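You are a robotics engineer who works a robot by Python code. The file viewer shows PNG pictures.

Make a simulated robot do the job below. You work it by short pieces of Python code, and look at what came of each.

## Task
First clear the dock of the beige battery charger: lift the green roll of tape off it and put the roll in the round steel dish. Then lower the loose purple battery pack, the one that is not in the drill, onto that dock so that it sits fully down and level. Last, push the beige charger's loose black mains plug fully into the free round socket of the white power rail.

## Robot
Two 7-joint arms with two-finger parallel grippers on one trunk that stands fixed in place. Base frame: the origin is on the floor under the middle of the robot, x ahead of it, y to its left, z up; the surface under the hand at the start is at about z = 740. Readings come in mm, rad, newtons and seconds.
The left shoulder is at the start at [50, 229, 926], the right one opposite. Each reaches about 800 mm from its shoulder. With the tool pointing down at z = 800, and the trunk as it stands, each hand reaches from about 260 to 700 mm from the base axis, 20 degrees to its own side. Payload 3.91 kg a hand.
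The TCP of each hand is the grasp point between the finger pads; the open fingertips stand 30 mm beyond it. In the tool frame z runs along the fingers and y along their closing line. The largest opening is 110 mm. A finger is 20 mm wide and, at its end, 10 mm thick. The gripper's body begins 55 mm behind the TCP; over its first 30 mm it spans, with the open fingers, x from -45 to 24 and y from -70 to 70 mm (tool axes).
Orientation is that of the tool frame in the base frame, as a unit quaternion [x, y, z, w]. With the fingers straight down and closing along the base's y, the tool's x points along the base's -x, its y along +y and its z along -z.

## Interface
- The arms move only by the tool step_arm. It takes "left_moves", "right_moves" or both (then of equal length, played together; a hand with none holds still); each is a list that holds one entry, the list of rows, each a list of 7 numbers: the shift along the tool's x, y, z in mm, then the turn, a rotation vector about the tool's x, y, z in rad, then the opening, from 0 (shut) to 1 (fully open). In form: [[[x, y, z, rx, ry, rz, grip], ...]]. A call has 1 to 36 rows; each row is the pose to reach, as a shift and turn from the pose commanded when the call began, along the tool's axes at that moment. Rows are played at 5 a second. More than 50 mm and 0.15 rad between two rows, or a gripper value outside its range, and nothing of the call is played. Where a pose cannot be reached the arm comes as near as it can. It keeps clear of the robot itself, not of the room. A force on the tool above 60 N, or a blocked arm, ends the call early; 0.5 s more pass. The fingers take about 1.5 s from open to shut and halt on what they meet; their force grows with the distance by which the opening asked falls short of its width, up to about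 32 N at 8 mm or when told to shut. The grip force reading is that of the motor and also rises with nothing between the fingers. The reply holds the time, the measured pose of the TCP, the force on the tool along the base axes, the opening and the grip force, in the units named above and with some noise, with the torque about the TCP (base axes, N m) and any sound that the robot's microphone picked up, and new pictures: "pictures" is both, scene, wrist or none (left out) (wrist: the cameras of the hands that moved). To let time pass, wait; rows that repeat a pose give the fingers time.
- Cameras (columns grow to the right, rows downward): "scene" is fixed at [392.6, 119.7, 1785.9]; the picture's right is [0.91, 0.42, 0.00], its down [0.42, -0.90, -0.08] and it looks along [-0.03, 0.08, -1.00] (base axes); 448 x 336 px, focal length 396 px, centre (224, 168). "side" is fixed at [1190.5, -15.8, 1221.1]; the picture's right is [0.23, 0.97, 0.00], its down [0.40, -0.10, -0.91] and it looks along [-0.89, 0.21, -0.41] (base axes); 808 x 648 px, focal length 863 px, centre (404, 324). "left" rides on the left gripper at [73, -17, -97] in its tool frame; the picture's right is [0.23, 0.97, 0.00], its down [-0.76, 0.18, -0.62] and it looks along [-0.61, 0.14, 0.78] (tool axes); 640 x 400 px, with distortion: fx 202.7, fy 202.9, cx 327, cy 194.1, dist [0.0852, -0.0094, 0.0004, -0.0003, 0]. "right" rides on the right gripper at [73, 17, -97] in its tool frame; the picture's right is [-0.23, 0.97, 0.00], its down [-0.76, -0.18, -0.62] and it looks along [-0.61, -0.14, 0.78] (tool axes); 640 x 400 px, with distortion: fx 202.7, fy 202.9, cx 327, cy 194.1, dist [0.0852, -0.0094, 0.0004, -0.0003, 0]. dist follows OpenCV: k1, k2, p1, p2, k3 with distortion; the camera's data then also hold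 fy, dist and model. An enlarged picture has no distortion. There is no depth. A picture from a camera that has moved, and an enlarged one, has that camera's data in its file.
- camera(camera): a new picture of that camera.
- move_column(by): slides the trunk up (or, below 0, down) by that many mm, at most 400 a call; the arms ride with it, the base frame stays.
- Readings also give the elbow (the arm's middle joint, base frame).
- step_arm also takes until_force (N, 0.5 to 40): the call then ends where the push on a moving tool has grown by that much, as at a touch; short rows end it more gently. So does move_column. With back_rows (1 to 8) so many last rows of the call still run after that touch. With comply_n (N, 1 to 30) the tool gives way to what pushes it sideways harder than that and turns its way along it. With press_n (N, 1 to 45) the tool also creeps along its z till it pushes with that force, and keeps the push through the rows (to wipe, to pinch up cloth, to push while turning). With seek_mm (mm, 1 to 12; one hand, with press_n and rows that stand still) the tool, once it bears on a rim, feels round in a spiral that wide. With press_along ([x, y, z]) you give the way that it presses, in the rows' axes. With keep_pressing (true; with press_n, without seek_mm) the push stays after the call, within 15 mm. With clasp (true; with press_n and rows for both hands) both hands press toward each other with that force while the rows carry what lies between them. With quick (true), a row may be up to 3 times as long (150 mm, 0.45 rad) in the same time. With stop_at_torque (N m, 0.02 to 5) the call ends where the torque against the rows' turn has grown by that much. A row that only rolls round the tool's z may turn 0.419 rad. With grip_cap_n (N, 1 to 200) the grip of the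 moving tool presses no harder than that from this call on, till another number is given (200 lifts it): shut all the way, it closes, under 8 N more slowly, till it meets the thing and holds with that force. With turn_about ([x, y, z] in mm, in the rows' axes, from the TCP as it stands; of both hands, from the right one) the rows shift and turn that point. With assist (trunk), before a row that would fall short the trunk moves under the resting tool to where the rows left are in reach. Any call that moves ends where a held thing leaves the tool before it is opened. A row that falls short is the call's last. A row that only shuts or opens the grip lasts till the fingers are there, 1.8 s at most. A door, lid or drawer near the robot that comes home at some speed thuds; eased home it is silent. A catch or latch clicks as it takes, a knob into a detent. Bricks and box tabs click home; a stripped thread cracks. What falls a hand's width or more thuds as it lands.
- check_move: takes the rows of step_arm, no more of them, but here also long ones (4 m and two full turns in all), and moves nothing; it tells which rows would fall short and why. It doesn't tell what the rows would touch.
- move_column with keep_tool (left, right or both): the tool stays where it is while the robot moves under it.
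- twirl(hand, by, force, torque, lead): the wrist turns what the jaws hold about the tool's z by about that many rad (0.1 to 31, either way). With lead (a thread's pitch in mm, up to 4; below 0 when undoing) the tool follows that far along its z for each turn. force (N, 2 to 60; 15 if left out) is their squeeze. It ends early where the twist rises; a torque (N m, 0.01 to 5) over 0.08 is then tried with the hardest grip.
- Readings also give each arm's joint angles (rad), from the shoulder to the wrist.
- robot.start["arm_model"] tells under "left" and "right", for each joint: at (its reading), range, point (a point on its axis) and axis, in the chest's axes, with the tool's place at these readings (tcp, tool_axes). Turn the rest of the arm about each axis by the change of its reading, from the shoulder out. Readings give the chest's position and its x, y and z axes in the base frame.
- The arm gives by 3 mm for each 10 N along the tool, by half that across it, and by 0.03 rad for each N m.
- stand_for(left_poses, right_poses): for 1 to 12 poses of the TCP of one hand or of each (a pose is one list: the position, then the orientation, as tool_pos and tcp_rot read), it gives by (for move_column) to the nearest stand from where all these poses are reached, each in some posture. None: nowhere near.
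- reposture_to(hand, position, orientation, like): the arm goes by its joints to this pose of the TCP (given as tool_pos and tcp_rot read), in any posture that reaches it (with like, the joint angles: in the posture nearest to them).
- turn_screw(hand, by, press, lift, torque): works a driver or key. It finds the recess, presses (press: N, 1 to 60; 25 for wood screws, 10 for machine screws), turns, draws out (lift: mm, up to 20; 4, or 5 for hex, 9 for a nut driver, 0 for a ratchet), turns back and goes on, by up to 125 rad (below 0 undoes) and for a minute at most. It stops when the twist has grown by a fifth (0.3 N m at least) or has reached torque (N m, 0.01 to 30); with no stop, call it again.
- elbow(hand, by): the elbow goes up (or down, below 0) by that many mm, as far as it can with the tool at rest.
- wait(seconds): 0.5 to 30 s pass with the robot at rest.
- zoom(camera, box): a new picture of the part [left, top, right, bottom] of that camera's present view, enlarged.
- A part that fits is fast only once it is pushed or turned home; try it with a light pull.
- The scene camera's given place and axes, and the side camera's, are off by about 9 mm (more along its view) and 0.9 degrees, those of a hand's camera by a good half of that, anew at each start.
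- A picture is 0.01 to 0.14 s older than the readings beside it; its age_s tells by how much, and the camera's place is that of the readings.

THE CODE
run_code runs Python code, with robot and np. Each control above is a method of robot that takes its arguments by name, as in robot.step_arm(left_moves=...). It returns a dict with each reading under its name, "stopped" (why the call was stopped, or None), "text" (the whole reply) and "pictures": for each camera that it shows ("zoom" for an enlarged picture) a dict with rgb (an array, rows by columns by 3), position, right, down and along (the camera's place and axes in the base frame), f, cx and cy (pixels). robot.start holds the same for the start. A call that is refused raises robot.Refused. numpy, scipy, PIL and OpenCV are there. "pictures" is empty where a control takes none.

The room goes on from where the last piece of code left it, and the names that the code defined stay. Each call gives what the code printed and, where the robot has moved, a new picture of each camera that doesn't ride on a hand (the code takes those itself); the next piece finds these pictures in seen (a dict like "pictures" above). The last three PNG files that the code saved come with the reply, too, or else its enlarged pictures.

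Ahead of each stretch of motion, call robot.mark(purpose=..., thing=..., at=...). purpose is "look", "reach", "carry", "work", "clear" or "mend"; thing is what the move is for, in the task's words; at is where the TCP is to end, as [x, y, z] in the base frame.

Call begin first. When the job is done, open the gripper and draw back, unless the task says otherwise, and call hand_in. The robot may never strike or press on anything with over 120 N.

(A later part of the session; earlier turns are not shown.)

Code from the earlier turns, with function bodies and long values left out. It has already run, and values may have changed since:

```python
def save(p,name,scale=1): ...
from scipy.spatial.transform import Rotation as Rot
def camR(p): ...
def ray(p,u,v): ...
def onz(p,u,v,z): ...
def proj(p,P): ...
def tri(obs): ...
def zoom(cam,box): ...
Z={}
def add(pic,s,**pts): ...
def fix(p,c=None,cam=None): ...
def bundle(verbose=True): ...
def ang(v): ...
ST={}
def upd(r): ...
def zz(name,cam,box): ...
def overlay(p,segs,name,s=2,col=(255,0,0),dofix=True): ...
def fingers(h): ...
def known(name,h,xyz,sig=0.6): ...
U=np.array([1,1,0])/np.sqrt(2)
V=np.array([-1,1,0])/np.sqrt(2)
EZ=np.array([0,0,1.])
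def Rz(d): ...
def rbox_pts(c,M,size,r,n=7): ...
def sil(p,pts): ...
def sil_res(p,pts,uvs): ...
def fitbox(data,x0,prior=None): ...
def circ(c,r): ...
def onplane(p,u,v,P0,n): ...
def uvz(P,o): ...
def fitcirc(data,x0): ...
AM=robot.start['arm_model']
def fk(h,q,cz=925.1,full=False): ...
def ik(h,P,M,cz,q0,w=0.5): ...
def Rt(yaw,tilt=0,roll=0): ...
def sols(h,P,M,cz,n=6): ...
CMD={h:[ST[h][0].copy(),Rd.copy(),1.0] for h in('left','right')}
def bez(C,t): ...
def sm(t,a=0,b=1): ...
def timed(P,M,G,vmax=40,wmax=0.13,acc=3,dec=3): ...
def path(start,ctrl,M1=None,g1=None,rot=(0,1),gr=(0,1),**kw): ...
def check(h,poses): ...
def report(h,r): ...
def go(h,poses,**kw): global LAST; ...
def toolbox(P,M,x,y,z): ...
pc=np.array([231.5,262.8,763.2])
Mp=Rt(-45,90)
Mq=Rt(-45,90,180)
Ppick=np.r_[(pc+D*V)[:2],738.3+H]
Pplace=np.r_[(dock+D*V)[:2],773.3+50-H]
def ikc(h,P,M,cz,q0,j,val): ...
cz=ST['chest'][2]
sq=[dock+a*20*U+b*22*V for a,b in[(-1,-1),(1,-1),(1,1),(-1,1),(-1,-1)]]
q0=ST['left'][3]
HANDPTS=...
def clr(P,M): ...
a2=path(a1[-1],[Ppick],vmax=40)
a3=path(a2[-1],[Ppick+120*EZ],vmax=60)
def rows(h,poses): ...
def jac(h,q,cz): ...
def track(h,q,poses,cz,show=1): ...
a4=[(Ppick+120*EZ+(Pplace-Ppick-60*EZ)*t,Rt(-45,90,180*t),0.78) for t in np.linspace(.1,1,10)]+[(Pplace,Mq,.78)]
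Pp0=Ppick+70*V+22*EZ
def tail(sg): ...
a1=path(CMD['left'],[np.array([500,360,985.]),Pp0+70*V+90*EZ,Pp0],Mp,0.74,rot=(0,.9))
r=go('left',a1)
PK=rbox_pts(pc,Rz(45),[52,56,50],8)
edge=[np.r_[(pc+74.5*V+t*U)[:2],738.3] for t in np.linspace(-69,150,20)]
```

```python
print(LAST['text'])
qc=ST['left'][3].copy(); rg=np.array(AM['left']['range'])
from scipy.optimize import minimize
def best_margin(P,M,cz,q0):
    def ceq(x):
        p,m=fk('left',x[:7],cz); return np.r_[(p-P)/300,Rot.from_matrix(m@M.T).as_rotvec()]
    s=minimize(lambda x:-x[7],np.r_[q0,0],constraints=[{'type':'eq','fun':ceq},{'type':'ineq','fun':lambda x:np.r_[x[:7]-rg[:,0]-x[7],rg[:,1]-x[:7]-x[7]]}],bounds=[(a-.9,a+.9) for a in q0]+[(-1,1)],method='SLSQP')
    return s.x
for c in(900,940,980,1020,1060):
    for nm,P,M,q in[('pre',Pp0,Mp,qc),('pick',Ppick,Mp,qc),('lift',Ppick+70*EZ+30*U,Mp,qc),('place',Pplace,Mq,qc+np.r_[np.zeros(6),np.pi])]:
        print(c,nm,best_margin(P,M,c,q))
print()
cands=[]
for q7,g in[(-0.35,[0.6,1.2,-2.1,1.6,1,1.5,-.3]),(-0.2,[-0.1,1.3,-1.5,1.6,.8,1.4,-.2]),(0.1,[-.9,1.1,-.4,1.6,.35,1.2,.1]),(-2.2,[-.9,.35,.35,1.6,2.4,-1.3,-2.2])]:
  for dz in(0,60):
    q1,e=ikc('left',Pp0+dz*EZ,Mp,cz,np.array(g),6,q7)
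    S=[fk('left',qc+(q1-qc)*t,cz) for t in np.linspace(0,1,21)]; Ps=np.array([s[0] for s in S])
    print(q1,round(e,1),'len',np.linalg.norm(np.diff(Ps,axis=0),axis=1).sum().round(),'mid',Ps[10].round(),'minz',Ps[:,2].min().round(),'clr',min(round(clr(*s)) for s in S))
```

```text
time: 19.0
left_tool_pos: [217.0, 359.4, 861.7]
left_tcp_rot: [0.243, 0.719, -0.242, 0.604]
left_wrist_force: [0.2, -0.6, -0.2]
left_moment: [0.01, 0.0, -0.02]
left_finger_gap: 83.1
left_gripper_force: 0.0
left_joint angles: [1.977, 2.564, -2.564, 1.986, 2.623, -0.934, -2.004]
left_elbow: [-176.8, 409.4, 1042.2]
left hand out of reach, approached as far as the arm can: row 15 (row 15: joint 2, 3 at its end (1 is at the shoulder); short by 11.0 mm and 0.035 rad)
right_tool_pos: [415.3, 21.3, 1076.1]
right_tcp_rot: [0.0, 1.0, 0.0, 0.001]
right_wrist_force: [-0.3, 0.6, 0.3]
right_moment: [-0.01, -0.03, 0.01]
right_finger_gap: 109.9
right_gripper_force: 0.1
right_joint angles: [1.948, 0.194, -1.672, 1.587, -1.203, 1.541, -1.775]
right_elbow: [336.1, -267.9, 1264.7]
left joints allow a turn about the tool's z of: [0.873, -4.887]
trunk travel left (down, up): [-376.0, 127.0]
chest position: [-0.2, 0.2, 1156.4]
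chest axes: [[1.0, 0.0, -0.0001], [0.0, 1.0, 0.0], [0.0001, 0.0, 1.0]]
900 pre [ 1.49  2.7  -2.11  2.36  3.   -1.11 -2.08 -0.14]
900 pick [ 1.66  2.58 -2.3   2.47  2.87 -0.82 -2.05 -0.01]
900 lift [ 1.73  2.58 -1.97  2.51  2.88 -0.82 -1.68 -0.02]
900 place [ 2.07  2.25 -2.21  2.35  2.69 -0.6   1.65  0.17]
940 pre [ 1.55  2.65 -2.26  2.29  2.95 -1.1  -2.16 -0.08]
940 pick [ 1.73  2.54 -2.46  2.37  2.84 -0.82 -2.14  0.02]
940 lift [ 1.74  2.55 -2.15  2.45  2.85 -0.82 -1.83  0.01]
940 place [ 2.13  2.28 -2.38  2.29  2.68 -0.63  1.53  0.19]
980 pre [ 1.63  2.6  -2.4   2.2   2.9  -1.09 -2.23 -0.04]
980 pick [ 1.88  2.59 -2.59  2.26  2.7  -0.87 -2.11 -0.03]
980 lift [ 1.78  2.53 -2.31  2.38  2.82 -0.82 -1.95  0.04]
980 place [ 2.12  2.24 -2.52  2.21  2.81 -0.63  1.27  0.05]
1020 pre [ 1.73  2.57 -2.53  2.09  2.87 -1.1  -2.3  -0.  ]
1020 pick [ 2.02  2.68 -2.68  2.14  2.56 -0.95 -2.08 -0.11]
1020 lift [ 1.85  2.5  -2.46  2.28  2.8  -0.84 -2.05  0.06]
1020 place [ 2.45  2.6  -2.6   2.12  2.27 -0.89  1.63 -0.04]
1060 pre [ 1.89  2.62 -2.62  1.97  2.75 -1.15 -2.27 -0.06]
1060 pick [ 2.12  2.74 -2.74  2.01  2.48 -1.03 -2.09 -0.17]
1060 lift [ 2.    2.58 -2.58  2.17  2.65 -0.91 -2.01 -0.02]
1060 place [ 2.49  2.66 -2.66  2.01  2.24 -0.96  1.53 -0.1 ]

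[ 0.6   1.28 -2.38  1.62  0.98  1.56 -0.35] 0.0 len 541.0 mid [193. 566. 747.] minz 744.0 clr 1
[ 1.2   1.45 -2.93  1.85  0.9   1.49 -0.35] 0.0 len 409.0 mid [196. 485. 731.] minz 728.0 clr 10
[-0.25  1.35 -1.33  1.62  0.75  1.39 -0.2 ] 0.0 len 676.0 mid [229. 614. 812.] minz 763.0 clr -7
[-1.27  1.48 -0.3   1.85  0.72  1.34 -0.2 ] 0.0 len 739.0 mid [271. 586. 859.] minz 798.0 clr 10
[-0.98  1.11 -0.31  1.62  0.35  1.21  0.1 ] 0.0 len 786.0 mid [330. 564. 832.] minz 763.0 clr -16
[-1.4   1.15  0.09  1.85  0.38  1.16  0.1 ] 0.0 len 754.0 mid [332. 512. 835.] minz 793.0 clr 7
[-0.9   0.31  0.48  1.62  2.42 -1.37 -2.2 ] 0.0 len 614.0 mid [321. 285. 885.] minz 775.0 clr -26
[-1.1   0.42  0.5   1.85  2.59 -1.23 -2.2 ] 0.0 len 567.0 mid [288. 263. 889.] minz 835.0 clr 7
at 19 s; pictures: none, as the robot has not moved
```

```python
MT=Rz(45)
BOXES=[(np.r_[(pc+(700-69)*U+(74.5-400)*V)[:2],738.3-60],np.array([700,400,60.])),(pc,np.array([30,28,25.])),(np.array([337.9,298.2,759]),np.array([50,60,21.]))]
def clr(P,M,boxes=None):
    W=P+HANDPTS@M.T; out=[]
    for c,hs in (boxes or BOXES):
        d=np.abs((W-c)@MT)-hs; out.append((np.linalg.norm(np.maximum(d,0),axis=1)+np.minimum(d.max(1),0)).min())
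    return min(out)
def fkb(h,Q,cz):
    m=AM[h]; n=len(Q); R=np.tile(np.eye(3),(n,1,1)); t=np.zeros((n,3))
    for i in range(7):
        p=np.array(m['point'][i]); a=np.array(m['axis'][i]); a=a/np.linalg.norm(a)
        Ri=Rot.from_rotvec((Q[:,i]-m['at'][i])[:,None]*a).as_matrix()
        t=t+np.einsum('nij,nj->ni',R,p-Ri@p); R=R@Ri
    return R@np.array(m['tcp'])+t+[0,0,cz],R@np.array(m['tool_axes']).T
def evalq(q1,verbose=False):
    Ps,Ms=fkb('left',qc+(q1-qc)*np.linspace(0,1,21)[:,None],cz); R=Rot.from_matrix(Ms)
    L=np.linalg.norm(np.diff(Ps,axis=0),axis=1).sum(); A=(R[:-1].inv()*R[1:]).magnitude().sum()
    L2=np.linalg.norm(Ps[-1]-Pp0); A2=Rot.from_matrix(Ms[-1].T@Mp).magnitude()
    c=np.array([clr(p,m) for p,m in zip(Ps,Ms)])
    dev=np.linalg.norm(Ps-(Ps[0]+(Ps[-1]-Ps[0])*np.linspace(0,1,21)[:,None]),axis=1).max(); sink=min(Ps[0,2],Ps[-1,2])-Ps[:,2].min()
    if verbose: print(q1,'L',L.round(),'A',A.round(2),'rest',L2.round(),round(A2,2),'clr',c.min().round(),'dev',dev.round(),'sink',sink.round()); print(Ps[::4].round().tolist(),Ms[-1][:,2])
    return L+L2+120*(A+A2)+(np.maximum(0,50-c)**2).sum()*.5+max(0,dev-170)**2*.2+max(0,sink-25)**2*.5
RES=[]
for g,lo,hi in[([-.7,.5,.3,1.8,2.4,-1.2,-2.1],[-.95,.0,-1,1,1.5,-1.8,-2.8],[1,1.2,1.5,2.3,2.65,-.5,0]),([-.4,1.1,-.8,1.7,.5,1.0,0],[-.9,.3,-2.3,1,-1,.5,-1],[1.5,1.3,1,2.3,1.3,1.8,1]),([.6,1.25,-2.2,1.8,1,1.3,-.3],[-.9,.3,-2.3,1,-1,.5,-1],[1.5,1.3,1,2.3,1.3,1.8,1])]:
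    s=minimize(evalq,g,bounds=list(zip(lo,hi)),method='L-BFGS-B',options={'maxiter':60}); print(round(s.fun)); evalq(s.x,True); RES.append(s.x)
```

```text
822
[-0.46  1.2  -0.15  2.18  1.5  -1.8   0.  ] L 238.0 A 2.29 rest 54.0 2.1 clr 48.0 dev 94.0 sink 0.0
[[217.0, 359.0, 861.0], [166.0, 411.0, 889.0], [159.0, 416.0, 899.0], [165.0, 387.0, 877.0], [157.0, 345.0, 842.0], [125.0, 327.0, 813.0]] [-0.68 -0.17 -0.72]
1083
[-0.34  1.3  -0.49  2.3   1.3   0.5  -0.4 ] L 508.0 A 2.14 rest 296.0 0.16 clr 48.0 dev 172.0 sink 5.0
[[217.0, 359.0, 861.0], [211.0, 457.0, 864.0], [278.0, 467.0, 880.0], [350.0, 372.0, 875.0], [372.0, 249.0, 892.0], [363.0, 200.0, 949.0]] [ 0.78 -0.62  0.06]
885
[ 0.6   1.3  -2.3   1.75  1.3   0.5  -0.31] L 416.0 A 1.62 rest 154.0 1.0 clr 49.0 dev 152.0 sink 0.0
[[217.0, 359.0, 861.0], [173.0, 419.0, 783.0], [145.0, 477.0, 738.0], [143.0, 493.0, 703.0], [141.0, 444.0, 662.0], [103.0, 334.0, 633.0]] [ 0.29 -0.52 -0.8 ]
at 19 s; pictures: none, as the robot has not moved
```

```python
out=[]
for q7,g in[(-0.33,[0.6,1.2,-2.1,1.6,1,1.5,-.3]),(-0.27,[0.2,1.3,-1.8,1.6,.9,1.45,-.27]),(-0.15,[-0.3,1.3,-1.2,1.6,.7,1.4,-.15]),(0.1,[-.9,1.1,-.4,1.6,.35,1.2,.1]),(-2.35,[-.9,.5,.35,1.6,2.6,-1.3,-2.35]),(-2.1,[-.9,.35,.35,1.6,2.4,-1.3,-2.1])]:
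  for dv in(0,50,100):
    for dz in(0,30,60):
      for du in(0,50):
        Pt=Pp0+dv*V+dz*EZ+du*U
        q1,e=ikc('left',Pt,Mp,cz,np.array(g),6,q7)
        mg=min((q1-rg[:,0]).min(),(rg[:,1]-q1).min())
        if e>1 or mg<0.1: continue
        Ps,Ms=fkb('left',qc+(q1-qc)*np.linspace(0,1,41)[:,None],cz); R=Rot.from_matrix(Ms)
        L=np.linalg.norm(np.diff(Ps,axis=0),axis=1).sum(); A=(R[:-1].inv()*R[1:]).magnitude().sum()
        c=min(clr(p,m) for p,m in zip(Ps,Ms))
        d=Ps[-1]-Ps[0]; tt=np.clip((Ps-Ps[0])@d/(d@d),0,1); dev=np.linalg.norm(Ps-Ps[0]-tt[:,None]*d,axis=1).max(); sink=min(Ps[0,2],Ps[-1,2])-Ps[:,2].min()
        if c>10: print(q7,dv,dz,du,q1,'L',round(L),'A',round(A,1),'clr',round(c),'dev',round(dev),'sink',round(sink))
```

```text
-0.33 50 0 0 [ 0.5   1.28 -2.39  1.51  0.95  1.7  -0.33] L 577 A 2.9 clr 41 dev 237 sink 35
-0.27 0 30 0 [ 0.12  1.44 -1.77  1.74  0.82  1.42 -0.27] L 587 A 2.8 clr 11 dev 241 sink 25
-0.27 0 60 0 [ 0.05  1.54 -1.69  1.85  0.8   1.4  -0.27] L 571 A 2.8 clr 31 dev 232 sink 47
-0.27 50 0 0 [ 0.21  1.34 -2.    1.51  0.86  1.62 -0.27] L 629 A 3.0 clr 39 dev 259 sink 17
-0.27 50 30 0 [ 0.19  1.44 -1.96  1.63  0.81  1.59 -0.27] L 599 A 3.0 clr 47 dev 248 sink 38
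-0.27 50 60 0 [ 0.42  1.54 -2.18  1.74  0.78  1.57 -0.27] L 541 A 2.8 clr 49 dev 226 sink 75
-0.27 100 0 0 [ 0.2   1.31 -2.13  1.37  0.89  1.8  -0.27] L 660 A 3.2 clr 51 dev 257 sink 24
-0.27 100 30 0 [ 0.18  1.42 -2.07  1.49  0.82  1.76 -0.27] L 631 A 3.2 clr 52 dev 245 sink 48
-0.27 100 60 0 [ 0.28  1.52 -2.16  1.6   0.78  1.73 -0.27] L 592 A 3.1 clr 50 dev 229 sink 78
-0.15 0 30 50 [ 0.63  1.44 -2.22  1.65  0.87  1.47 -0.15] L 544 A 2.7 clr 18 dev 222 sink 46
-0.15 50 0 0 [-0.51  1.34 -1.12  1.51  0.68  1.51 -0.15] L 745 A 3.2 clr 19 dev 289 sink 14
-0.15 50 0 50 [ 0.47  1.33 -2.23  1.41  0.92  1.67 -0.15] L 618 A 3.0 clr 42 dev 234 sink 25
-0.15 50 30 0 [-0.9   1.4  -0.73  1.63  0.66  1.48 -0.15] L 761 A 3.2 clr 13 dev 284 sink 24
-0.15 50 30 50 [ 0.65  1.43 -2.37  1.53  0.87  1.64 -0.15] L 560 A 2.9 clr 44 dev 210 sink 59
-0.15 100 0 0 [-0.46  1.33 -1.28  1.37  0.71  1.68 -0.15] L 777 A 3.3 clr 56 dev 299 sink 15
-0.15 100 0 50 [ 0.43  1.29 -2.35  1.27  0.98  1.86 -0.15] L 652 A 3.2 clr 47 dev 229 sink 36
-0.15 100 30 0 [-0.84  1.4  -0.89  1.49  0.67  1.65 -0.15] L 795 A 3.3 clr 52 dev 295 sink 25
-0.15 100 30 50 [ 0.56  1.4  -2.42  1.39  0.9   1.81 -0.15] L 602 A 3.1 clr 44 dev 209 sink 66
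0.1 100 0 50 [-0.79  1.27 -0.7   1.27  0.56  1.62  0.1 ] L 870 A 3.4 clr 26 dev 308 sink 7
-2.1 100 30 50 [-0.88  0.41  0.72  1.39  2.47 -1.66 -2.1 ] L 675 A 2.8 clr 12 dev 161 sink 0
-2.1 100 60 50 [-1.    0.46  0.72  1.5   2.58 -1.59 -2.1 ] L 646 A 2.7 clr 11 dev 152 sink 1
at 19 s; pictures: none, as the robot has not moved
```

```python
def evalq(q1,verbose=False):
    Ps,Ms=fkb('left',qc+(q1-qc)*np.linspace(0,1,21)[:,None],cz); R=Rot.from_matrix(Ms)
    L=np.linalg.norm(np.diff(Ps,axis=0),axis=1).sum(); A=(R[:-1].inv()*R[1:]).magnitude().sum()
    L2=np.linalg.norm(Ps[-1]-Pp0); A2=Rot.from_matrix(Ms[-1].T@Mp).magnitude()
    c=np.array([clr(p,m) for p,m in zip(Ps,Ms)])
    d=Ps[-1]-Ps[0]; tt=np.clip((Ps-Ps[0])@d/(d@d),0,1); dev=np.linalg.norm(Ps-Ps[0]-tt[:,None]*d,axis=1).max(); sink=min(Ps[0,2],Ps[-1,2])-Ps[:,2].min()
    if verbose: print(q1,'L',L.round(),'A',A.round(2),'rest',L2.round(),round(A2,2),'clr',c.min().round(),'dev',dev.round(),'sink',sink.round()); print(Ps[::4].round().tolist(),Ms[-1][:,2])
    return L+L2+120*(A+A2)+600*A2**2+(np.maximum(0,45-c)**2).sum()*.5+max(0,dev-180)**2*.5+max(0,sink-30)**2*.5+max(0,765-Ps[-1,2])**2*.3
RES=[]
for g,lo,hi in[([-.7,.5,.6,1.6,2.4,-1.4,-2.1],[-.95,.0,-1,1,1.5,-1.8,-2.8],[1,1.2,1.5,2.3,2.65,-.5,0]),([.2,1.35,-1.9,1.7,.8,1.3,-.3],[-.9,.3,-2.2,1,-1,.5,-1],[1.5,1.38,1,2.3,1.1,1.8,1])]:
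    s=minimize(evalq,g,bounds=list(zip(lo,hi)),method='L-BFGS-B',options={'maxiter':80}); print(round(s.fun)); evalq(s.x,True); RES.append(s.x)
    P1,M1=fk('left',s.x,cz)
    b=path((P1,M1,.74),[Pp0],Mp)+[(Ppick,Mp,.7),(Ppick+80*EZ,Mp,.7)]+[(Ppick+110*EZ+(Pplace-Ppick-60*EZ)*t,Rt(-45,90,180*t),0.78) for t in np.linspace(.1,1,6)]+[(Pplace,Mq,.78)]
    track('left',s.x,b,cz,2)
```

```text
957
[-0.95  0.99  0.34  1.83  2.65 -1.02 -1.98] L 453.0 A 2.04 rest 124.0 0.38 clr 43.0 dev 113.0 sink 0.0
[[217.0, 359.0, 861.0], [209.0, 454.0, 911.0], [273.0, 416.0, 921.0], [307.0, 313.0, 889.0], [304.0, 262.0, 868.0], [266.0, 330.0, 846.0]] [ 0.44 -0.87 -0.21]
0 [-0.96  0.98  0.33  1.83  2.65 -1.03 -2.  ] [ -77.  489. 1044.] 0.0
2 [-1.    0.8   0.32  1.79  2.65 -1.07 -2.15] [-117.  456. 1025.] 0.0
4 [-1.    0.58  0.3   1.69  2.69 -1.17 -2.34] [-154.  405. 1001.] 0.0
6 [-0.99  0.53  0.29  1.62  2.69 -1.24 -2.4 ] [-162.  390.  995.] 0.0
8 [-1.04  0.54  0.29  1.96  2.66 -0.96 -2.28] [-166.  395. 1007.] 0.0
10 [-0.92  0.41  0.44  2.02  2.41 -1.   -2.83] [-162.  361.  972.] 0.0
12 [-0.67  0.2   0.57  1.97  2.1  -1.21 -3.  ] [-123.  301.  909.] 208.6
14 [-0.49  0.08  0.66  1.93  1.92 -1.36 -3.  ] [-80. 267. 876.] 513.0
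15 [-0.42  0.04  0.69  1.86  1.87 -1.43 -3.  ] [-61. 255. 867.] 518.1
1225
[ 0.2   1.38 -2.2   1.92  1.1   1.22 -0.7 ] L 468.0 A 2.23 rest 118.0 0.41 clr 40.0 dev 197.0 sink 40.0
[[217.0, 359.0, 861.0], [161.0, 436.0, 776.0], [130.0, 500.0, 747.0], [132.0, 491.0, 731.0], [116.0, 400.0, 723.0], [56.0, 283.0, 763.0]] [ 0.67 -0.63 -0.4 ]
0 [ 0.22  1.39 -2.19  1.93  1.09  1.21 -0.68] [  54.  531. 1085.] 0.0
2 [ 0.28  1.39 -2.15  1.83  0.99  1.29 -0.52] [  59.  531. 1084.] 0.0
4 [ 0.33  1.33 -2.11  1.67  0.91  1.47 -0.38] [  70.  526. 1067.] 0.0
6 [ 0.37  1.32 -2.08  1.62  0.9   1.5  -0.3 ] [  74.  525. 1066.] 0.0
8 [ 0.52  1.47 -2.03  1.96  0.9   1.22 -0.32] [  67.  536. 1109.] 0.0
10 [ 0.58  1.56 -1.95  2.02  0.88  1.12 -1.09] [  56.  539. 1134.] 0.0
12 [ 0.64  1.53 -1.89  1.96  0.89  1.06 -2.11] [  63.  538. 1128.] 0.0
14 [ 0.67  1.49 -1.81  1.87  0.89  1.01 -3.  ] [  74.  536. 1118.] 39.4
15 [ 0.58  1.35 -1.8   1.7   0.9   1.09 -3.  ] [  95.  527. 1080.] 47.8
at 19 s; pictures: none, as the robot has not moved
```

```python
HANDPTS=np.vstack([HANDPTS,[[55*np.cos(a),55*np.sin(a),z] for a in np.arange(8)*np.pi/4 for z in(-190,-235)],[[x,y,z] for x in(-10,10) for y in(-42,42) for z in(30,0,-30)]])
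q1=RES[0]; evalq(q1,True)
P1,M1=fk('left',q1,cz)
b=path((P1,M1,.74),[Ppick+25*V+30*EZ],Mp)+[(Ppick,Mp,.7),(Ppick+70*EZ,Mp,.7)]+[(Ppick+100*EZ+(Pplace-Ppick-50*EZ)*t,Rt(-45,90,-180*t),0.78) for t in np.linspace(.1,1,6)]+[(Pplace,Mq,.78),(Pplace+60*V+40*EZ,Mq,.78)]
track('left',q1,b,cz,1)
Ps,Ms=fkb('left',qc+(q1-qc)*np.linspace(0,1,61)[:,None],cz); cmin=min(clr(p,m) for p,m in zip(Ps,Ms)); print(cmin)
if cmin>35:
    robot.mark(purpose='mend',thing='arm posture for the loose purple battery pack',at=P1.round(1).tolist())
    r=robot.reposture_to(hand='left',position=P1.tolist(),orientation=Rot.from_matrix(M1).as_quat().tolist(),like=q1.tolist()); upd(r); print(r['text'])
    CMD['left']=[P1.copy(),Rot.from_matrix(M1).as_matrix(),ST['left'][2]/110]; report('left',r)
```

```text
[-0.95  0.99  0.34  1.83  2.65 -1.02 -1.98] L 453.0 A 2.04 rest 124.0 0.38 clr 43.0 dev 113.0 sink 0.0
[[217.0, 359.0, 861.0], [209.0, 454.0, 911.0], [273.0, 416.0, 921.0], [307.0, 313.0, 889.0], [304.0, 262.0, 868.0], [266.0, 330.0, 846.0]] [ 0.44 -0.87 -0.21]
0 [-0.96  0.97  0.32  1.84  2.64 -1.02 -2.  ] [ -78.  488. 1043.] 0.0
1 [-0.96  0.88  0.3   1.83  2.64 -1.01 -2.07] [ -97.  472. 1031.] 0.0
2 [-0.96  0.75  0.28  1.82  2.65 -1.02 -2.17] [-122.  445. 1014.] 0.0
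3 [-0.96  0.63  0.26  1.79  2.66 -1.05 -2.27] [-142.  415.  998.] 0.0
4 [-0.96  0.54  0.24  1.75  2.67 -1.08 -2.35] [-153.  393.  989.] 0.0
5 [-0.96  0.52  0.23  1.73  2.66 -1.1  -2.37] [-156.  388.  987.] 0.0
6 [-0.83  0.5   0.14  1.64  2.63 -1.08 -2.39] [-138.  379.  959.] 0.0
7 [-1.02  0.55  0.27  1.92  2.66 -0.97 -2.3 ] [-163.  394. 1002.] 0.0
8 [-1.09  0.65  0.29  2.02  2.79 -0.88 -2.02] [-156.  422. 1027.] 0.0
9 [-1.05  0.74  0.26  2.    2.86 -0.84 -1.49] [-135.  443. 1027.] 10.6
10 [-0.99  0.79  0.24  1.97  2.86 -0.81 -0.91] [-118.  453. 1022.] 29.1
11 [-0.92  0.83  0.21  1.94  2.86 -0.79 -0.33] [-102.  461. 1016.] 36.0
12 [-0.84  0.86  0.18  1.91  2.86 -0.77  0.27] [ -85.  467. 1009.] 40.3
13 [-0.76  0.89  0.14  1.87  2.86 -0.76  0.86] [ -69.  472. 1003.] 42.7
14 [-0.63  0.8   0.02  1.7   2.86 -0.84  0.84] [-60. 452. 970.] 0.0
15 [-0.89  0.8   0.3   1.79  2.86 -0.95  0.92] [-102.  456. 1009.] 0.6
42.68651593458489
time: 24.8
left_tool_pos: [265.8, 329.2, 844.5]
left_tcp_rot: [0.38, 0.678, -0.354, 0.52]
left_wrist_force: [0.2, -0.2, 0.3]
left_moment: [-0.02, 0.02, 0.02]
left_finger_gap: 83.1
left_gripper_force: 0.0
left_joint angles: [-0.881, 0.89, 0.367, 1.829, 2.51, -1.086, -1.871]
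left_elbow: [-85.0, 474.9, 1022.7]
right_tool_pos: [415.2, 21.3, 1076.2]
right_tcp_rot: [0.0, 1.0, 0.0, 0.001]
right_wrist_force: [-0.2, 0.2, 0.2]
right_moment: [0.03, 0.0, 0.02]
right_finger_gap: 109.9
right_gripper_force: 0.1
right_joint angles: [1.946, 0.194, -1.672, 1.587, -1.203, 1.541, -1.775]
right_elbow: [338.1, -268.1, 1266.1]
trunk travel left (down, up): [-376.0, 127.0]
chest position: [-0.4, -0.7, 1157.8]
chest axes: [[1.0, 0.0, 0.0], [0.0, 1.0, -0.0001], [0.0, 0.0001, 1.0]]
t 24.8 stopped None | pos [265.8 329.2 844.5] err [ 0.22 -0.76 -1.11] rot err deg [ 0.05  0.07 -0.25] gap 83.1 grip 0.0 F [0.2, -0.2, 0.3] M [-0.02, 0.02, 0.02] q [-0.88  0.89  0.37  1.83  2.51 -1.09 -1.87] elbow [-85.0, 474.9, 1022.7] chest [  -0.4   -0.7 1157.8] {}
at 25 s; pictures: scene, side
```

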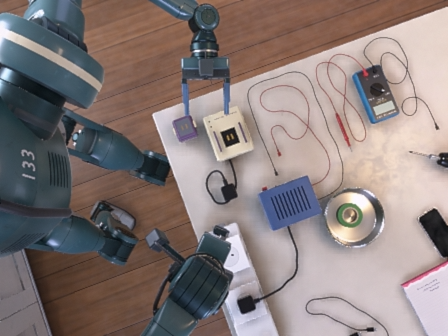

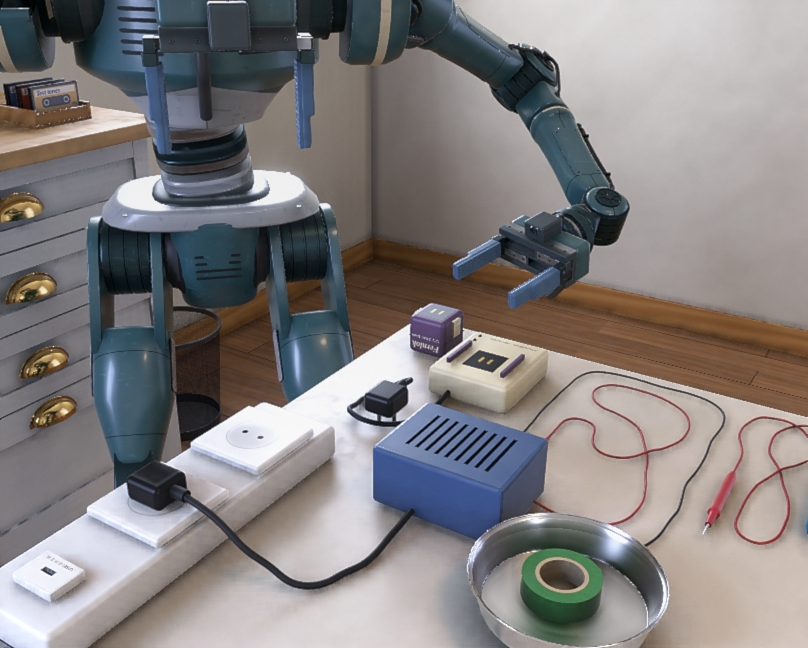

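```python
CMD['left'][1]=ST['left'][1].copy(); CMD['left'][0]=ST['left'][0].copy()
Pp1=Ppick+30*V+16*EZ
b1=path(CMD['left'],[Pp1+20*V+60*EZ,Pp1+14*V+14*EZ,Pp1],Mp,rot=(0,.75),vmax=32)
print([(p[0].round().tolist(),round(clr(p[0],p[1]))) for p in b1])
tl=[(Ppick,Mp,.75),(Ppick+70*EZ,Mp,.75)]+[(Ppick+100*EZ+(Pplace-Ppick-60*EZ)*t,Rt(-45,90,-180*t),0.75) for t in np.linspace(.05,1,20)]+[(Pplace,Mq,.75)]
c=check('left',b1+tl)
if 'every row' in c['text'] and min(clr(p[0],p[1]) for p in b1)>9:
    robot.mark(purpose='reach',thing='loose purple battery pack',at=Ppick.round(1).tolist())
    r=go('left',b1); print([l for l in r['text'].split('\n') if 'allow' in l or 'short' in l])
    Z['l3']=robot.camera(camera='left')['pictures']['left']; Z['l3']['cam']='left'
    overlay(Z['l3'],[sil(Z['l3'],PK),edge[:14]],'a.png',2)
    overlay(zz('sd7','side',[390,250,550,380]),fingers('left')+[edge],'b.png',1.5)
    overlay(zz('sc7','scene',[130,60,250,150]),fingers('left')+[edge],'c.png',3)
```

```text
[([260.0, 328.0, 843.0], 42), ([245.0, 326.0, 840.0], 39), ([222.0, 323.0, 832.0], 32), ([202.0, 319.0, 819.0], 22), ([191.0, 315.0, 806.0], 15), ([186.0, 311.0, 789.0], 13), ([189.0, 306.0, 774.0], 12), ([191.0, 303.0, 769.0], 12)]
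31 rows: every row is in reach
t 26.9 stopped None | pos [192.2 303.2 770.5] err [1.01 0.09 1.2 ] rot err deg [-0.15  0.06  0.28] gap 83.1 grip 0.1 F [-0.7, -0.1, 0.2] M [0.01, -0.02, 0.0] q [-0.82  0.25  0.45  1.67  2.32 -1.31 -2.14] elbow [-157.5, 314.5, 942.7] chest [  -0.4   -0.7 1157.7] {}
["left joints allow a turn about the tool's z of: [1.047, -5.411]"]
at 27 s; pictures: scene, side, a.png, b.png, c.png
```

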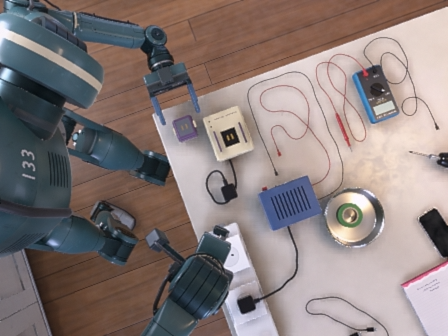

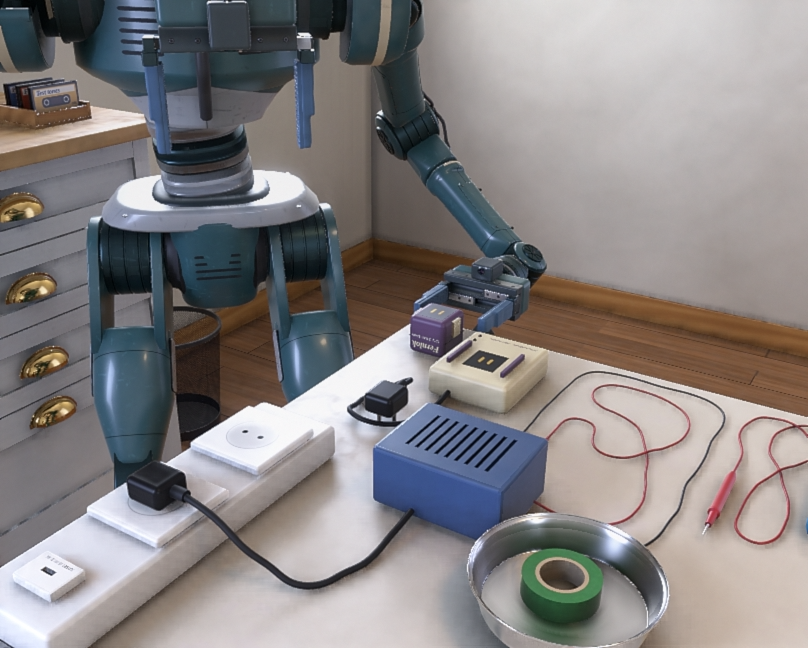

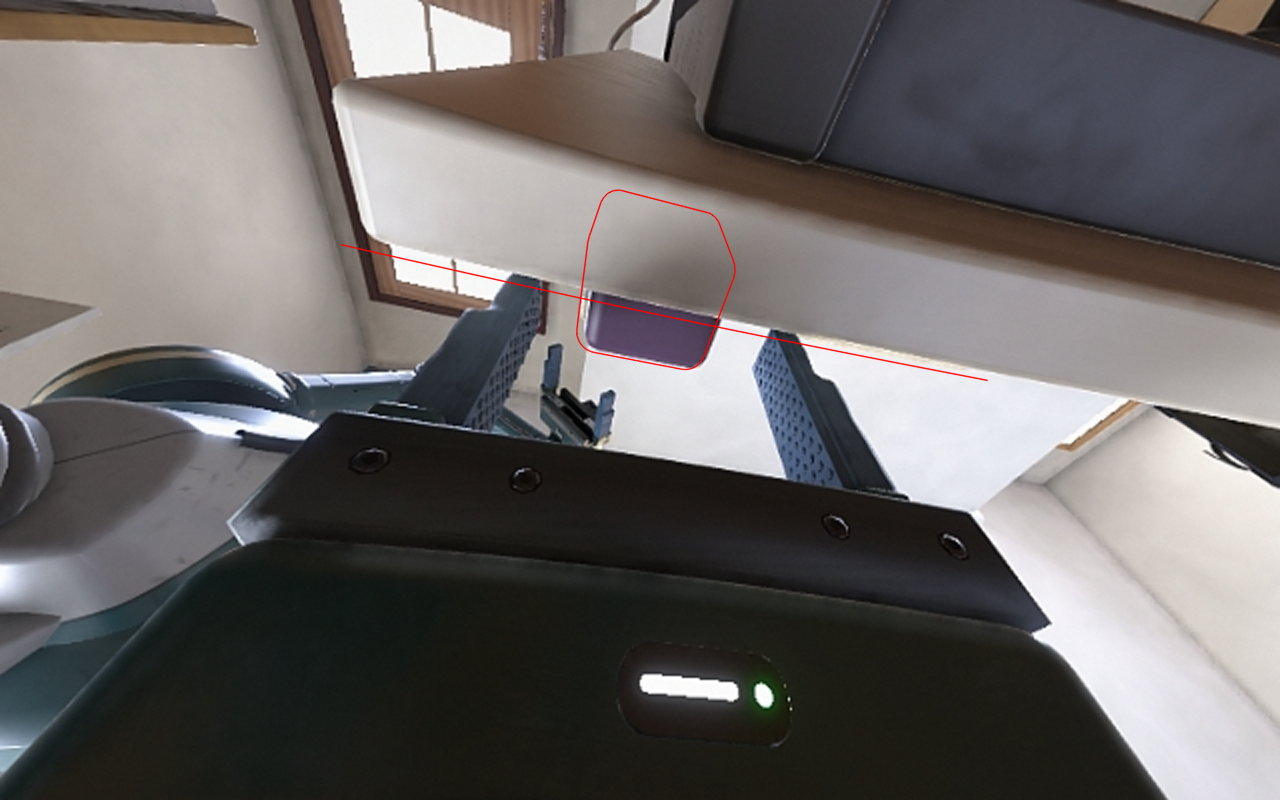

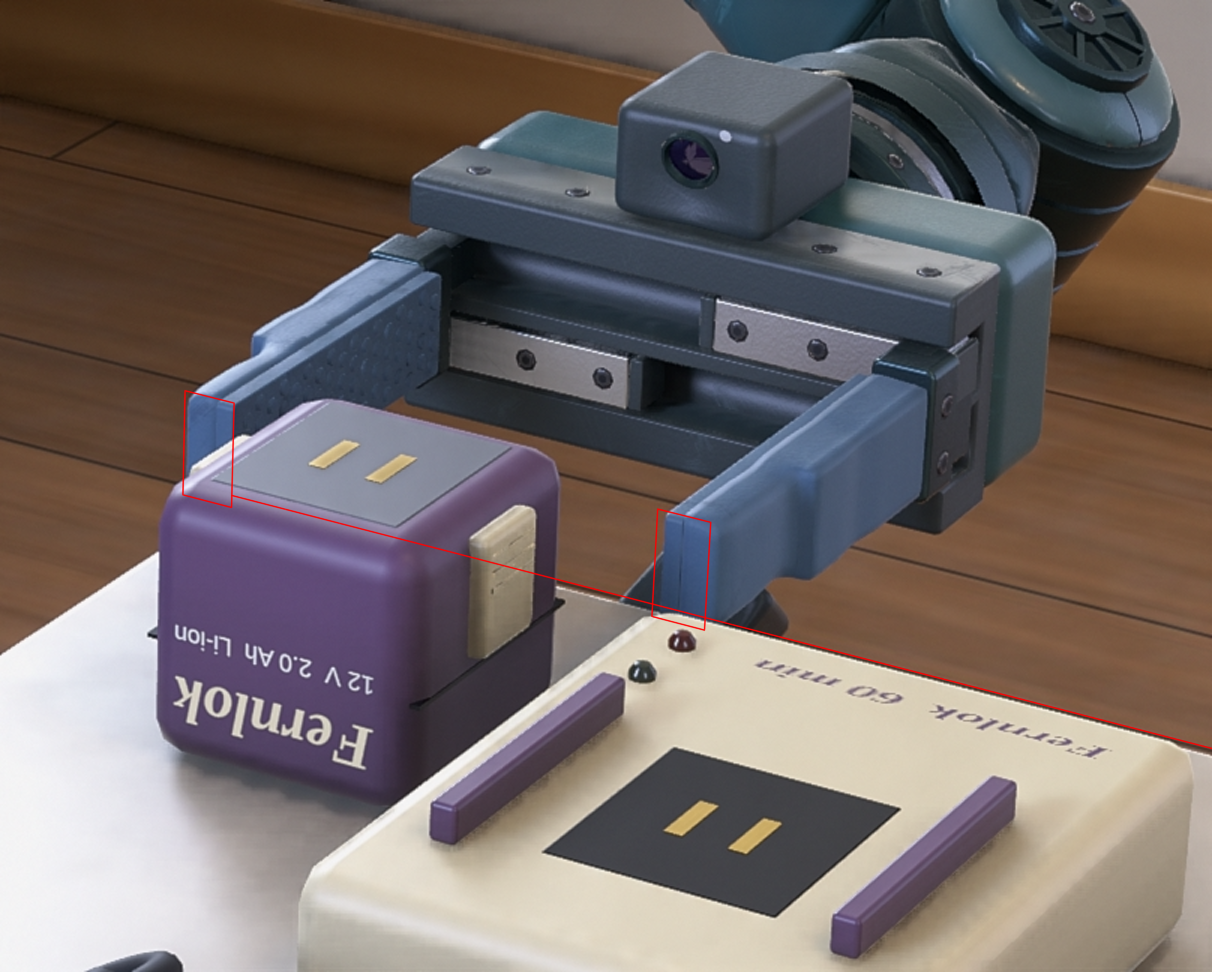

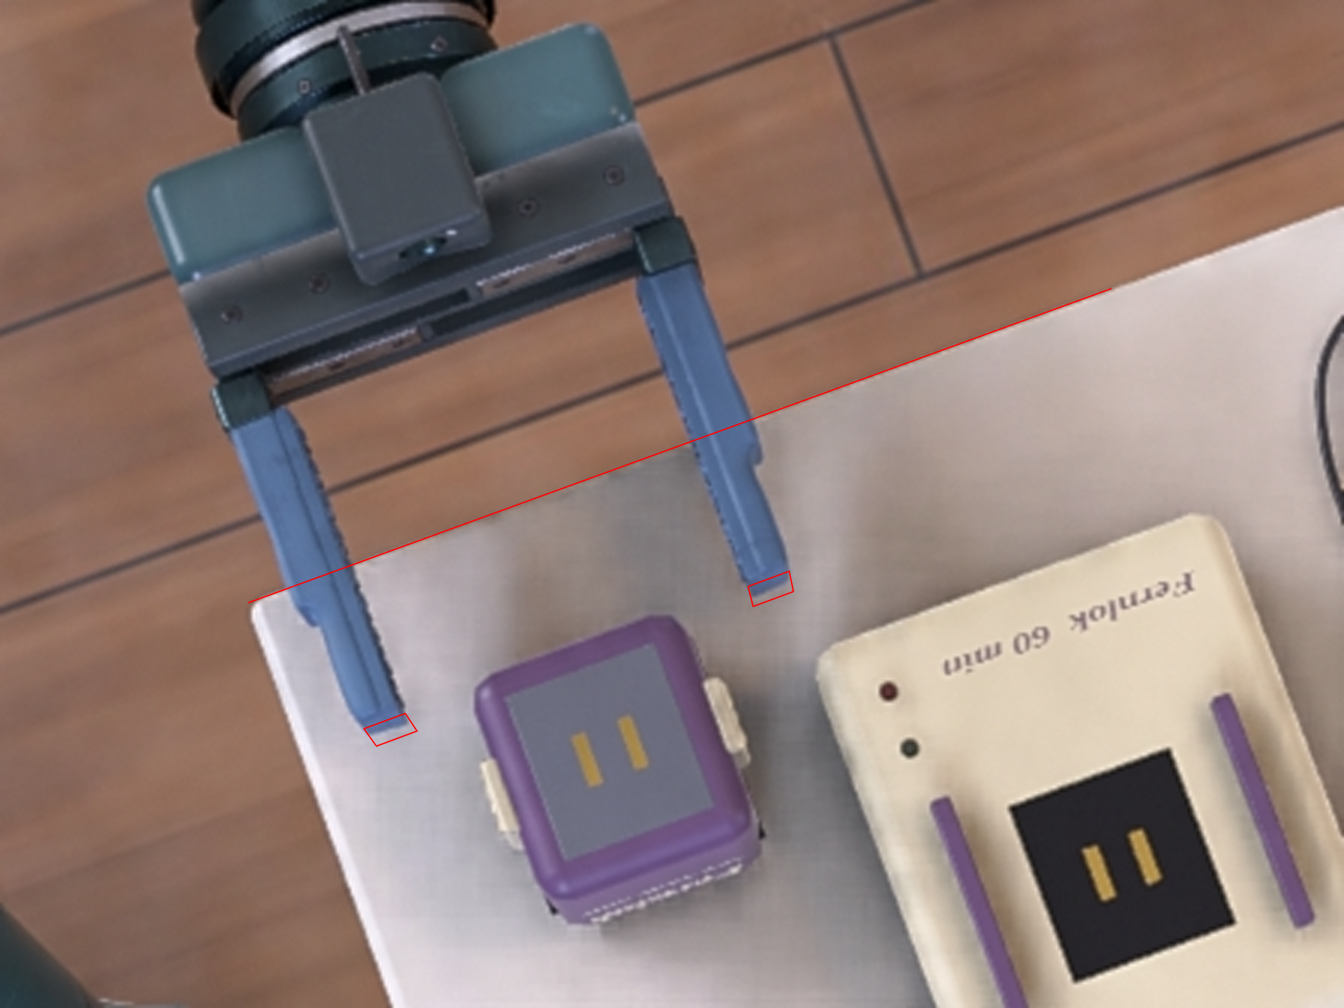

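```python
P,M,g,_=ST['left']
for s,a,b in[(1,(689,519),(767,577)),(-1,(211,400),(383,720))]:
    X,e=tri([(fix(Z['sd7']),a[0]/1.5,a[1]/1.5),(fix(Z['sc7']),b[0]/3,b[1]/3)])
    W=P+M@np.array([-10,s*(g/2+5.5),30]); print(uvz(X,pc),uvz(W,pc),e)
for nm,a,b in[('pA',(334,453),(587.5,759)),('pB',(391,468),(634,743)),('dA',(691,818),(1099,873)),('dB',(756,835),(1145,857))]:
    X,e=tri([(fix(Z['sd7']),a[0]/1.5,a[1]/1.5),(fix(Z['sc7']),b[0]/3,b[1]/3)]); print(nm,uvz(X,pc),e)
```

```text
[ 47.61  27.55 779.43] [ 48.    26.6  780.41] [0.3, 0.3]
[-45.81  26.78 779.77] [-46.1   26.13 780.66] [0.1, 0.1]
pA [ -5.35  -0.05 788.99] [0.1, 0.1]
pB [  5.75  -0.24 788.95] [0.1, 0.1]
dA [ 94.72 -62.27 773.71] [0.0, 0.0]
dB [105.93 -62.47 773.94] [0.1, 0.1]
at 27 s; pictures: none, as the robot has not moved
```

```python
CMD['left'][0]=ST['left'][0].copy(); CMD['left'][1]=ST['left'][1].copy()
Ppick=np.r_[(pc+23.7*V+0.2*U)[:2],754.0]
b2=path(CMD['left'],[Ppick+18*V+2*EZ,Ppick],Mp,67/110,rot=(0,.6),gr=(0,.35),vmax=12)
r=go('left',b2,until_force=10,grip_cap_n=200)
if not r['stopped']:
    r=go('left',[(Ppick,Mp,0.0)])
overlay(zz('sd8','side',[390,250,550,380]),[sil(Z['sd7'],PK)],'b.png',1.5)
overlay(zz('sc8','scene',[130,60,250,150]),[sil(Z['sc7'],PK)],'c.png',3)
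```

```text
t 28.8 stopped None | pos [211.9 281.  753.4] err [-2.98  1.3  -0.6 ] rot err deg [-0.11 -0.04  0.03] gap 66.4 grip 0.0 F [-0.6, 0.0, 0.2] M [-0.01, 0.0, -0.03] q [-0.75  0.22  0.39  1.64  2.26 -1.27 -2.15] elbow [-138.0, 301.9, 924.9] chest [  -0.4   -0.7 1157.7] {}
t 29.8 stopped None | pos [212.  281.  753.5] err [-2.88  1.3  -0.5 ] rot err deg [-0.18 -0.01  0.1 ] gap 51.8 grip 32.0 F [0.4, 0.4, 0.0] M [0.0, -0.02, 0.01] q [-0.75  0.22  0.39  1.64  2.26 -1.26 -2.15] elbow [-138.0, 301.9, 924.9] chest [  -0.4   -0.7 1157.7] {'left_mean force': [-0.13, 0.4, 0.19], 'right_mean force': [0.03, -0.16, 0.09]}
at 30 s; pictures: scene, side, b.png, c.png
```

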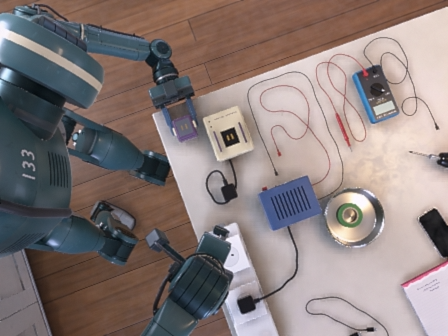

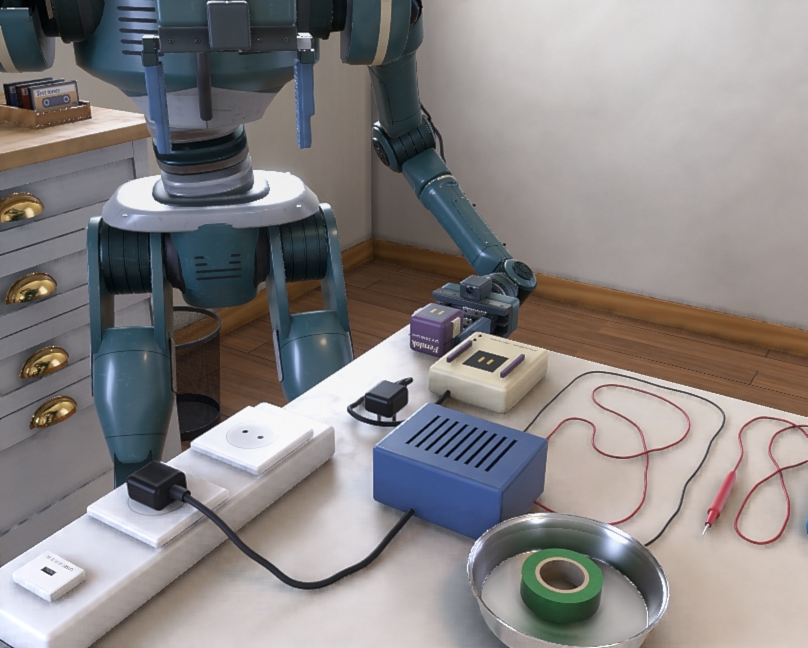

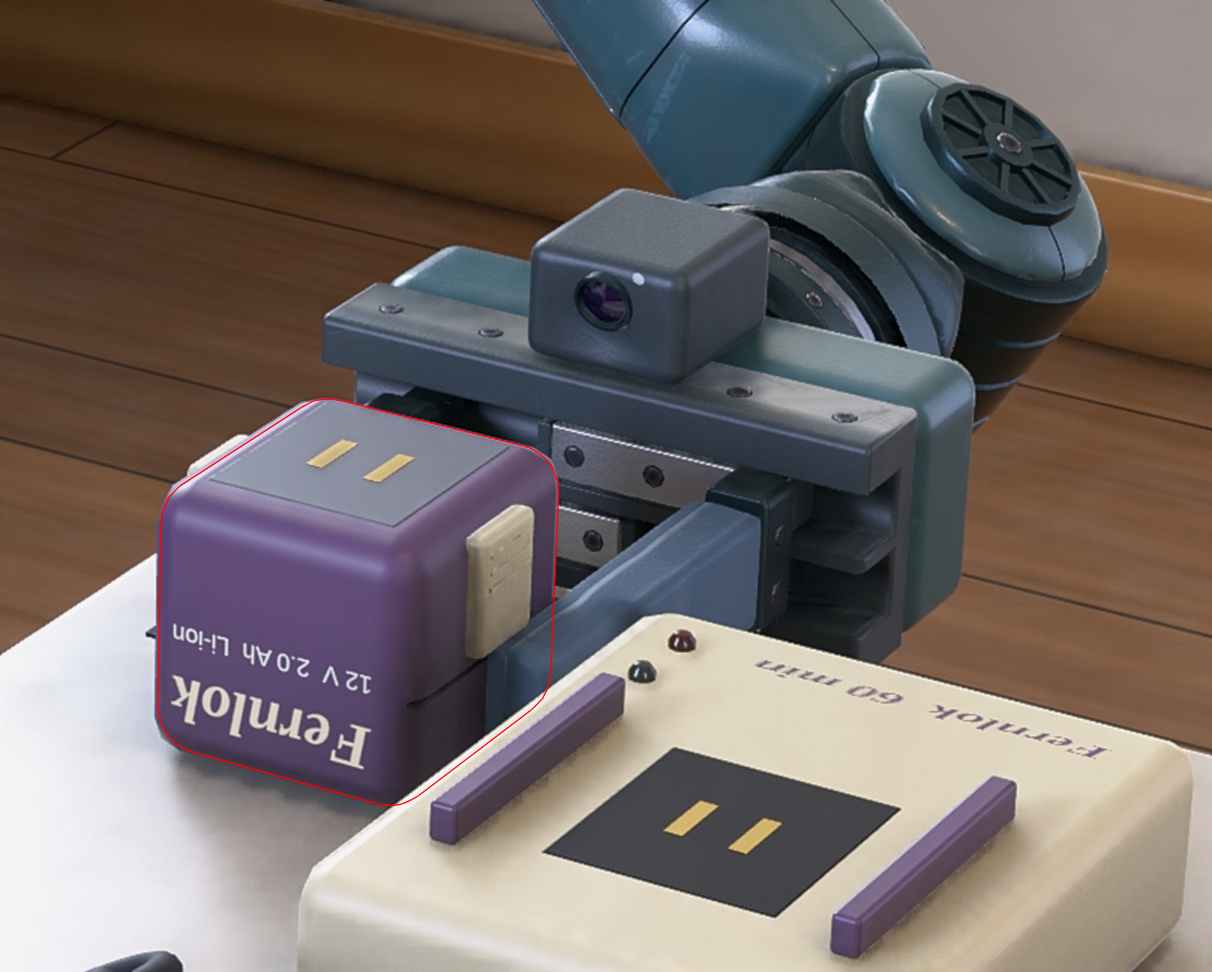

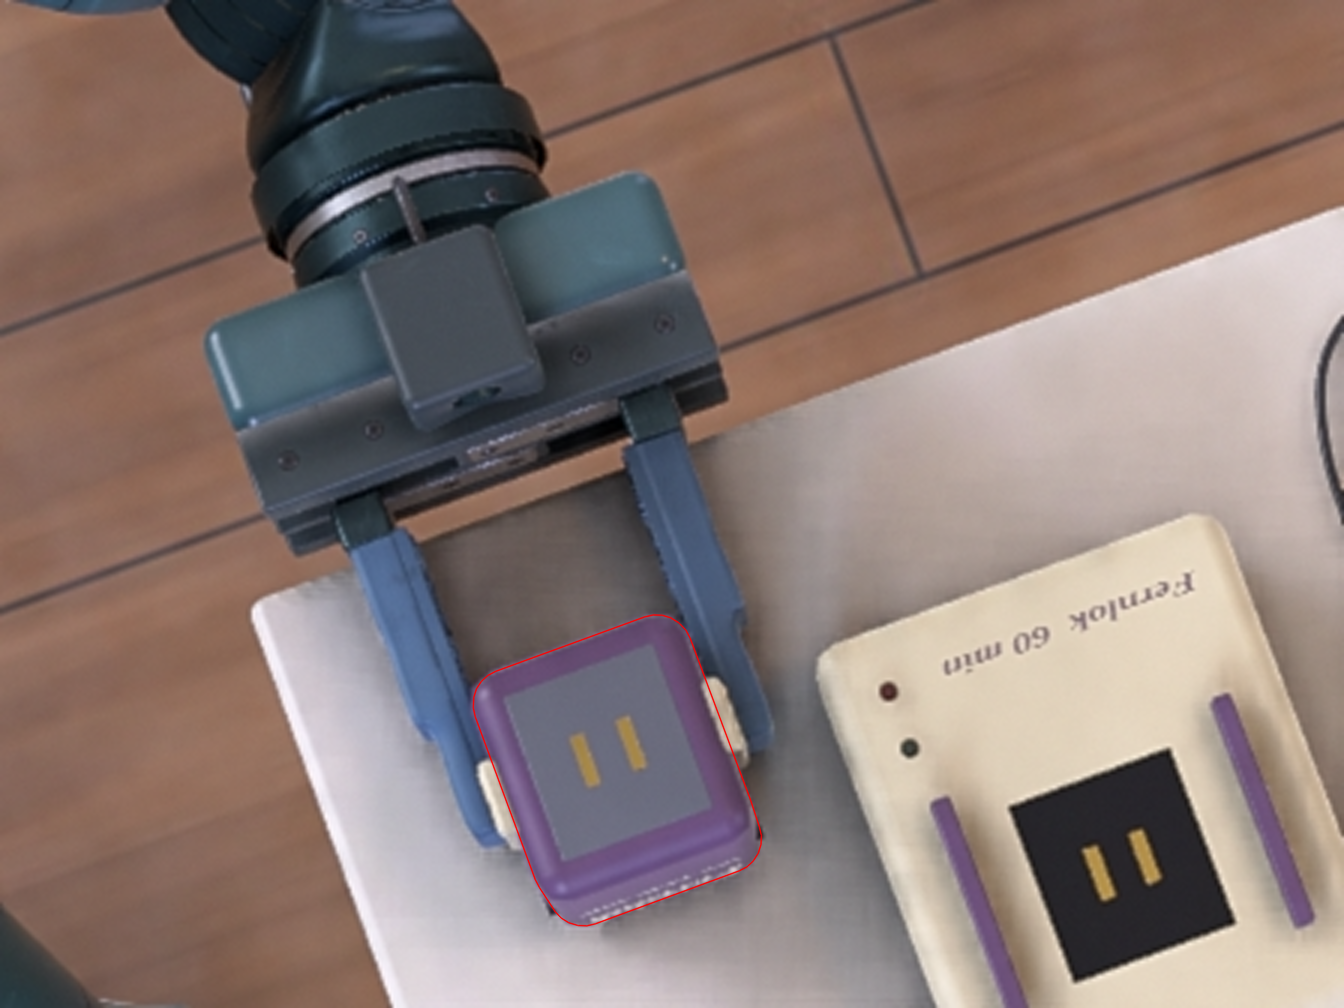

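```python
Pplace=Ppick+100.3*U-62.3*V; Pplace[2]=810
t=np.linspace(0,1,600)
Pc=bez([Ppick,Ppick+120*EZ,Ppick+120*EZ+15*U,Pplace+75*EZ+20*V,Pplace+60*EZ,Pplace+14*EZ],t)
Mc=np.array([Rt(-45,90,-180*a) for a in sm(t,.06,.93)])
c1=timed(Pc,Mc,0*t,vmax=25,wmax=0.14)
pack_t=np.array([-10.7,0,25.5]); PKT=rbox_pts(pack_t,np.eye(3),[50,60,56],2,n=2)
HP0=HANDPTS.copy()
HANDPTS=np.vstack([HP0[HP0[:,2]<-40],PKT,[[x,y,z] for x in(-10,10) for y in(-41,41) for z in(30,0,-30)]])
print(len(c1),[(p[0].round().tolist(),round(clr(p[0],p[1],[BOXES[0],BOXES[2]]))) for p in c1])
c=check('left',c1+[(Pplace,Mq,0)])
if 'every row' in c['text'] and min(clr(p[0],p[1],[BOXES[0],BOXES[2]]) for p in c1[2:])>6:
    robot.mark(purpose='carry',thing='loose purple battery pack',at=Pplace.round(1).tolist())
    r=go('left',c1); print([l for l in r['text'].split('\n') if 'allow' in l or 'short' in l])
    P,M,g,_=ST['left']; PKn=rbox_pts(P+M@pack_t,M,[50,52,56],8)
    overlay(zz('sd9','side',[420,280,580,410]),[sil(Z['sd9'],PKn)],'a.png',1.5)
    overlay(zz('sc9','scene',[185,95,275,162]),[sil(Z['sc9'],PKn)],'b.png',3)
    Z['l4']=robot.camera(camera='left')['pictures']['left']; Z['l4']['cam']='left'
    overlay(Z['l4'],[sil(Z['l4'],PKn),sq],'c.png',2)
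```

```text
28 [([215.0, 280.0, 760.0], 4), ([215.0, 280.0, 774.0], 9), ([216.0, 280.0, 796.0], 10), ([219.0, 282.0, 821.0], 27), ([223.0, 284.0, 836.0], 37), ([228.0, 286.0, 846.0], 41), ([232.0, 288.0, 852.0], 43), ([237.0, 290.0, 857.0], 44), ([242.0, 292.0, 861.0], 45), ([247.0, 293.0, 864.0], 45), ([252.0, 295.0, 866.0], 46), ([257.0, 297.0, 868.0], 47), ([262.0, 298.0, 870.0], 48), ([267.0, 300.0, 871.0], 49), ([272.0, 301.0, 872.0], 48), ([277.0, 302.0, 872.0], 45), ([282.0, 304.0, 872.0], 42), ([288.0, 305.0, 872.0], 40), ([293.0, 306.0, 871.0], 38), ([298.0, 307.0, 871.0], 37), ([303.0, 307.0, 869.0], 38), ([308.0, 308.0, 867.0], 40), ([313.0, 308.0, 865.0], 41), ([318.0, 309.0, 861.0], 36), ([323.0, 308.0, 856.0], 31), ([328.0, 307.0, 844.0], 20), ([330.0, 307.0, 830.0], 8), ([330.0, 307.0, 824.0], 7)]
29 rows: every row is in reach
t 35.9 stopped None | pos [328.6 307.4 823.1] err [-1.26  0.83 -0.9 ] rot err deg [ 0.25 -0.45 -0.15] gap 51.8 grip 31.8 F [0.2, -0.2, -1.8] M [0.04, 0.03, -0.02] q [-0.61  0.56  0.24  1.75  2.46 -0.94  1.16] elbow [-81.0, 398.4, 934.4] chest [  -0.3   -0.6 1157.4] {}
["left joints allow a turn about the tool's z of: [4.538, -2.094]"]
at 36 s; pictures: scene, side, a.png, b.png, c.png
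```

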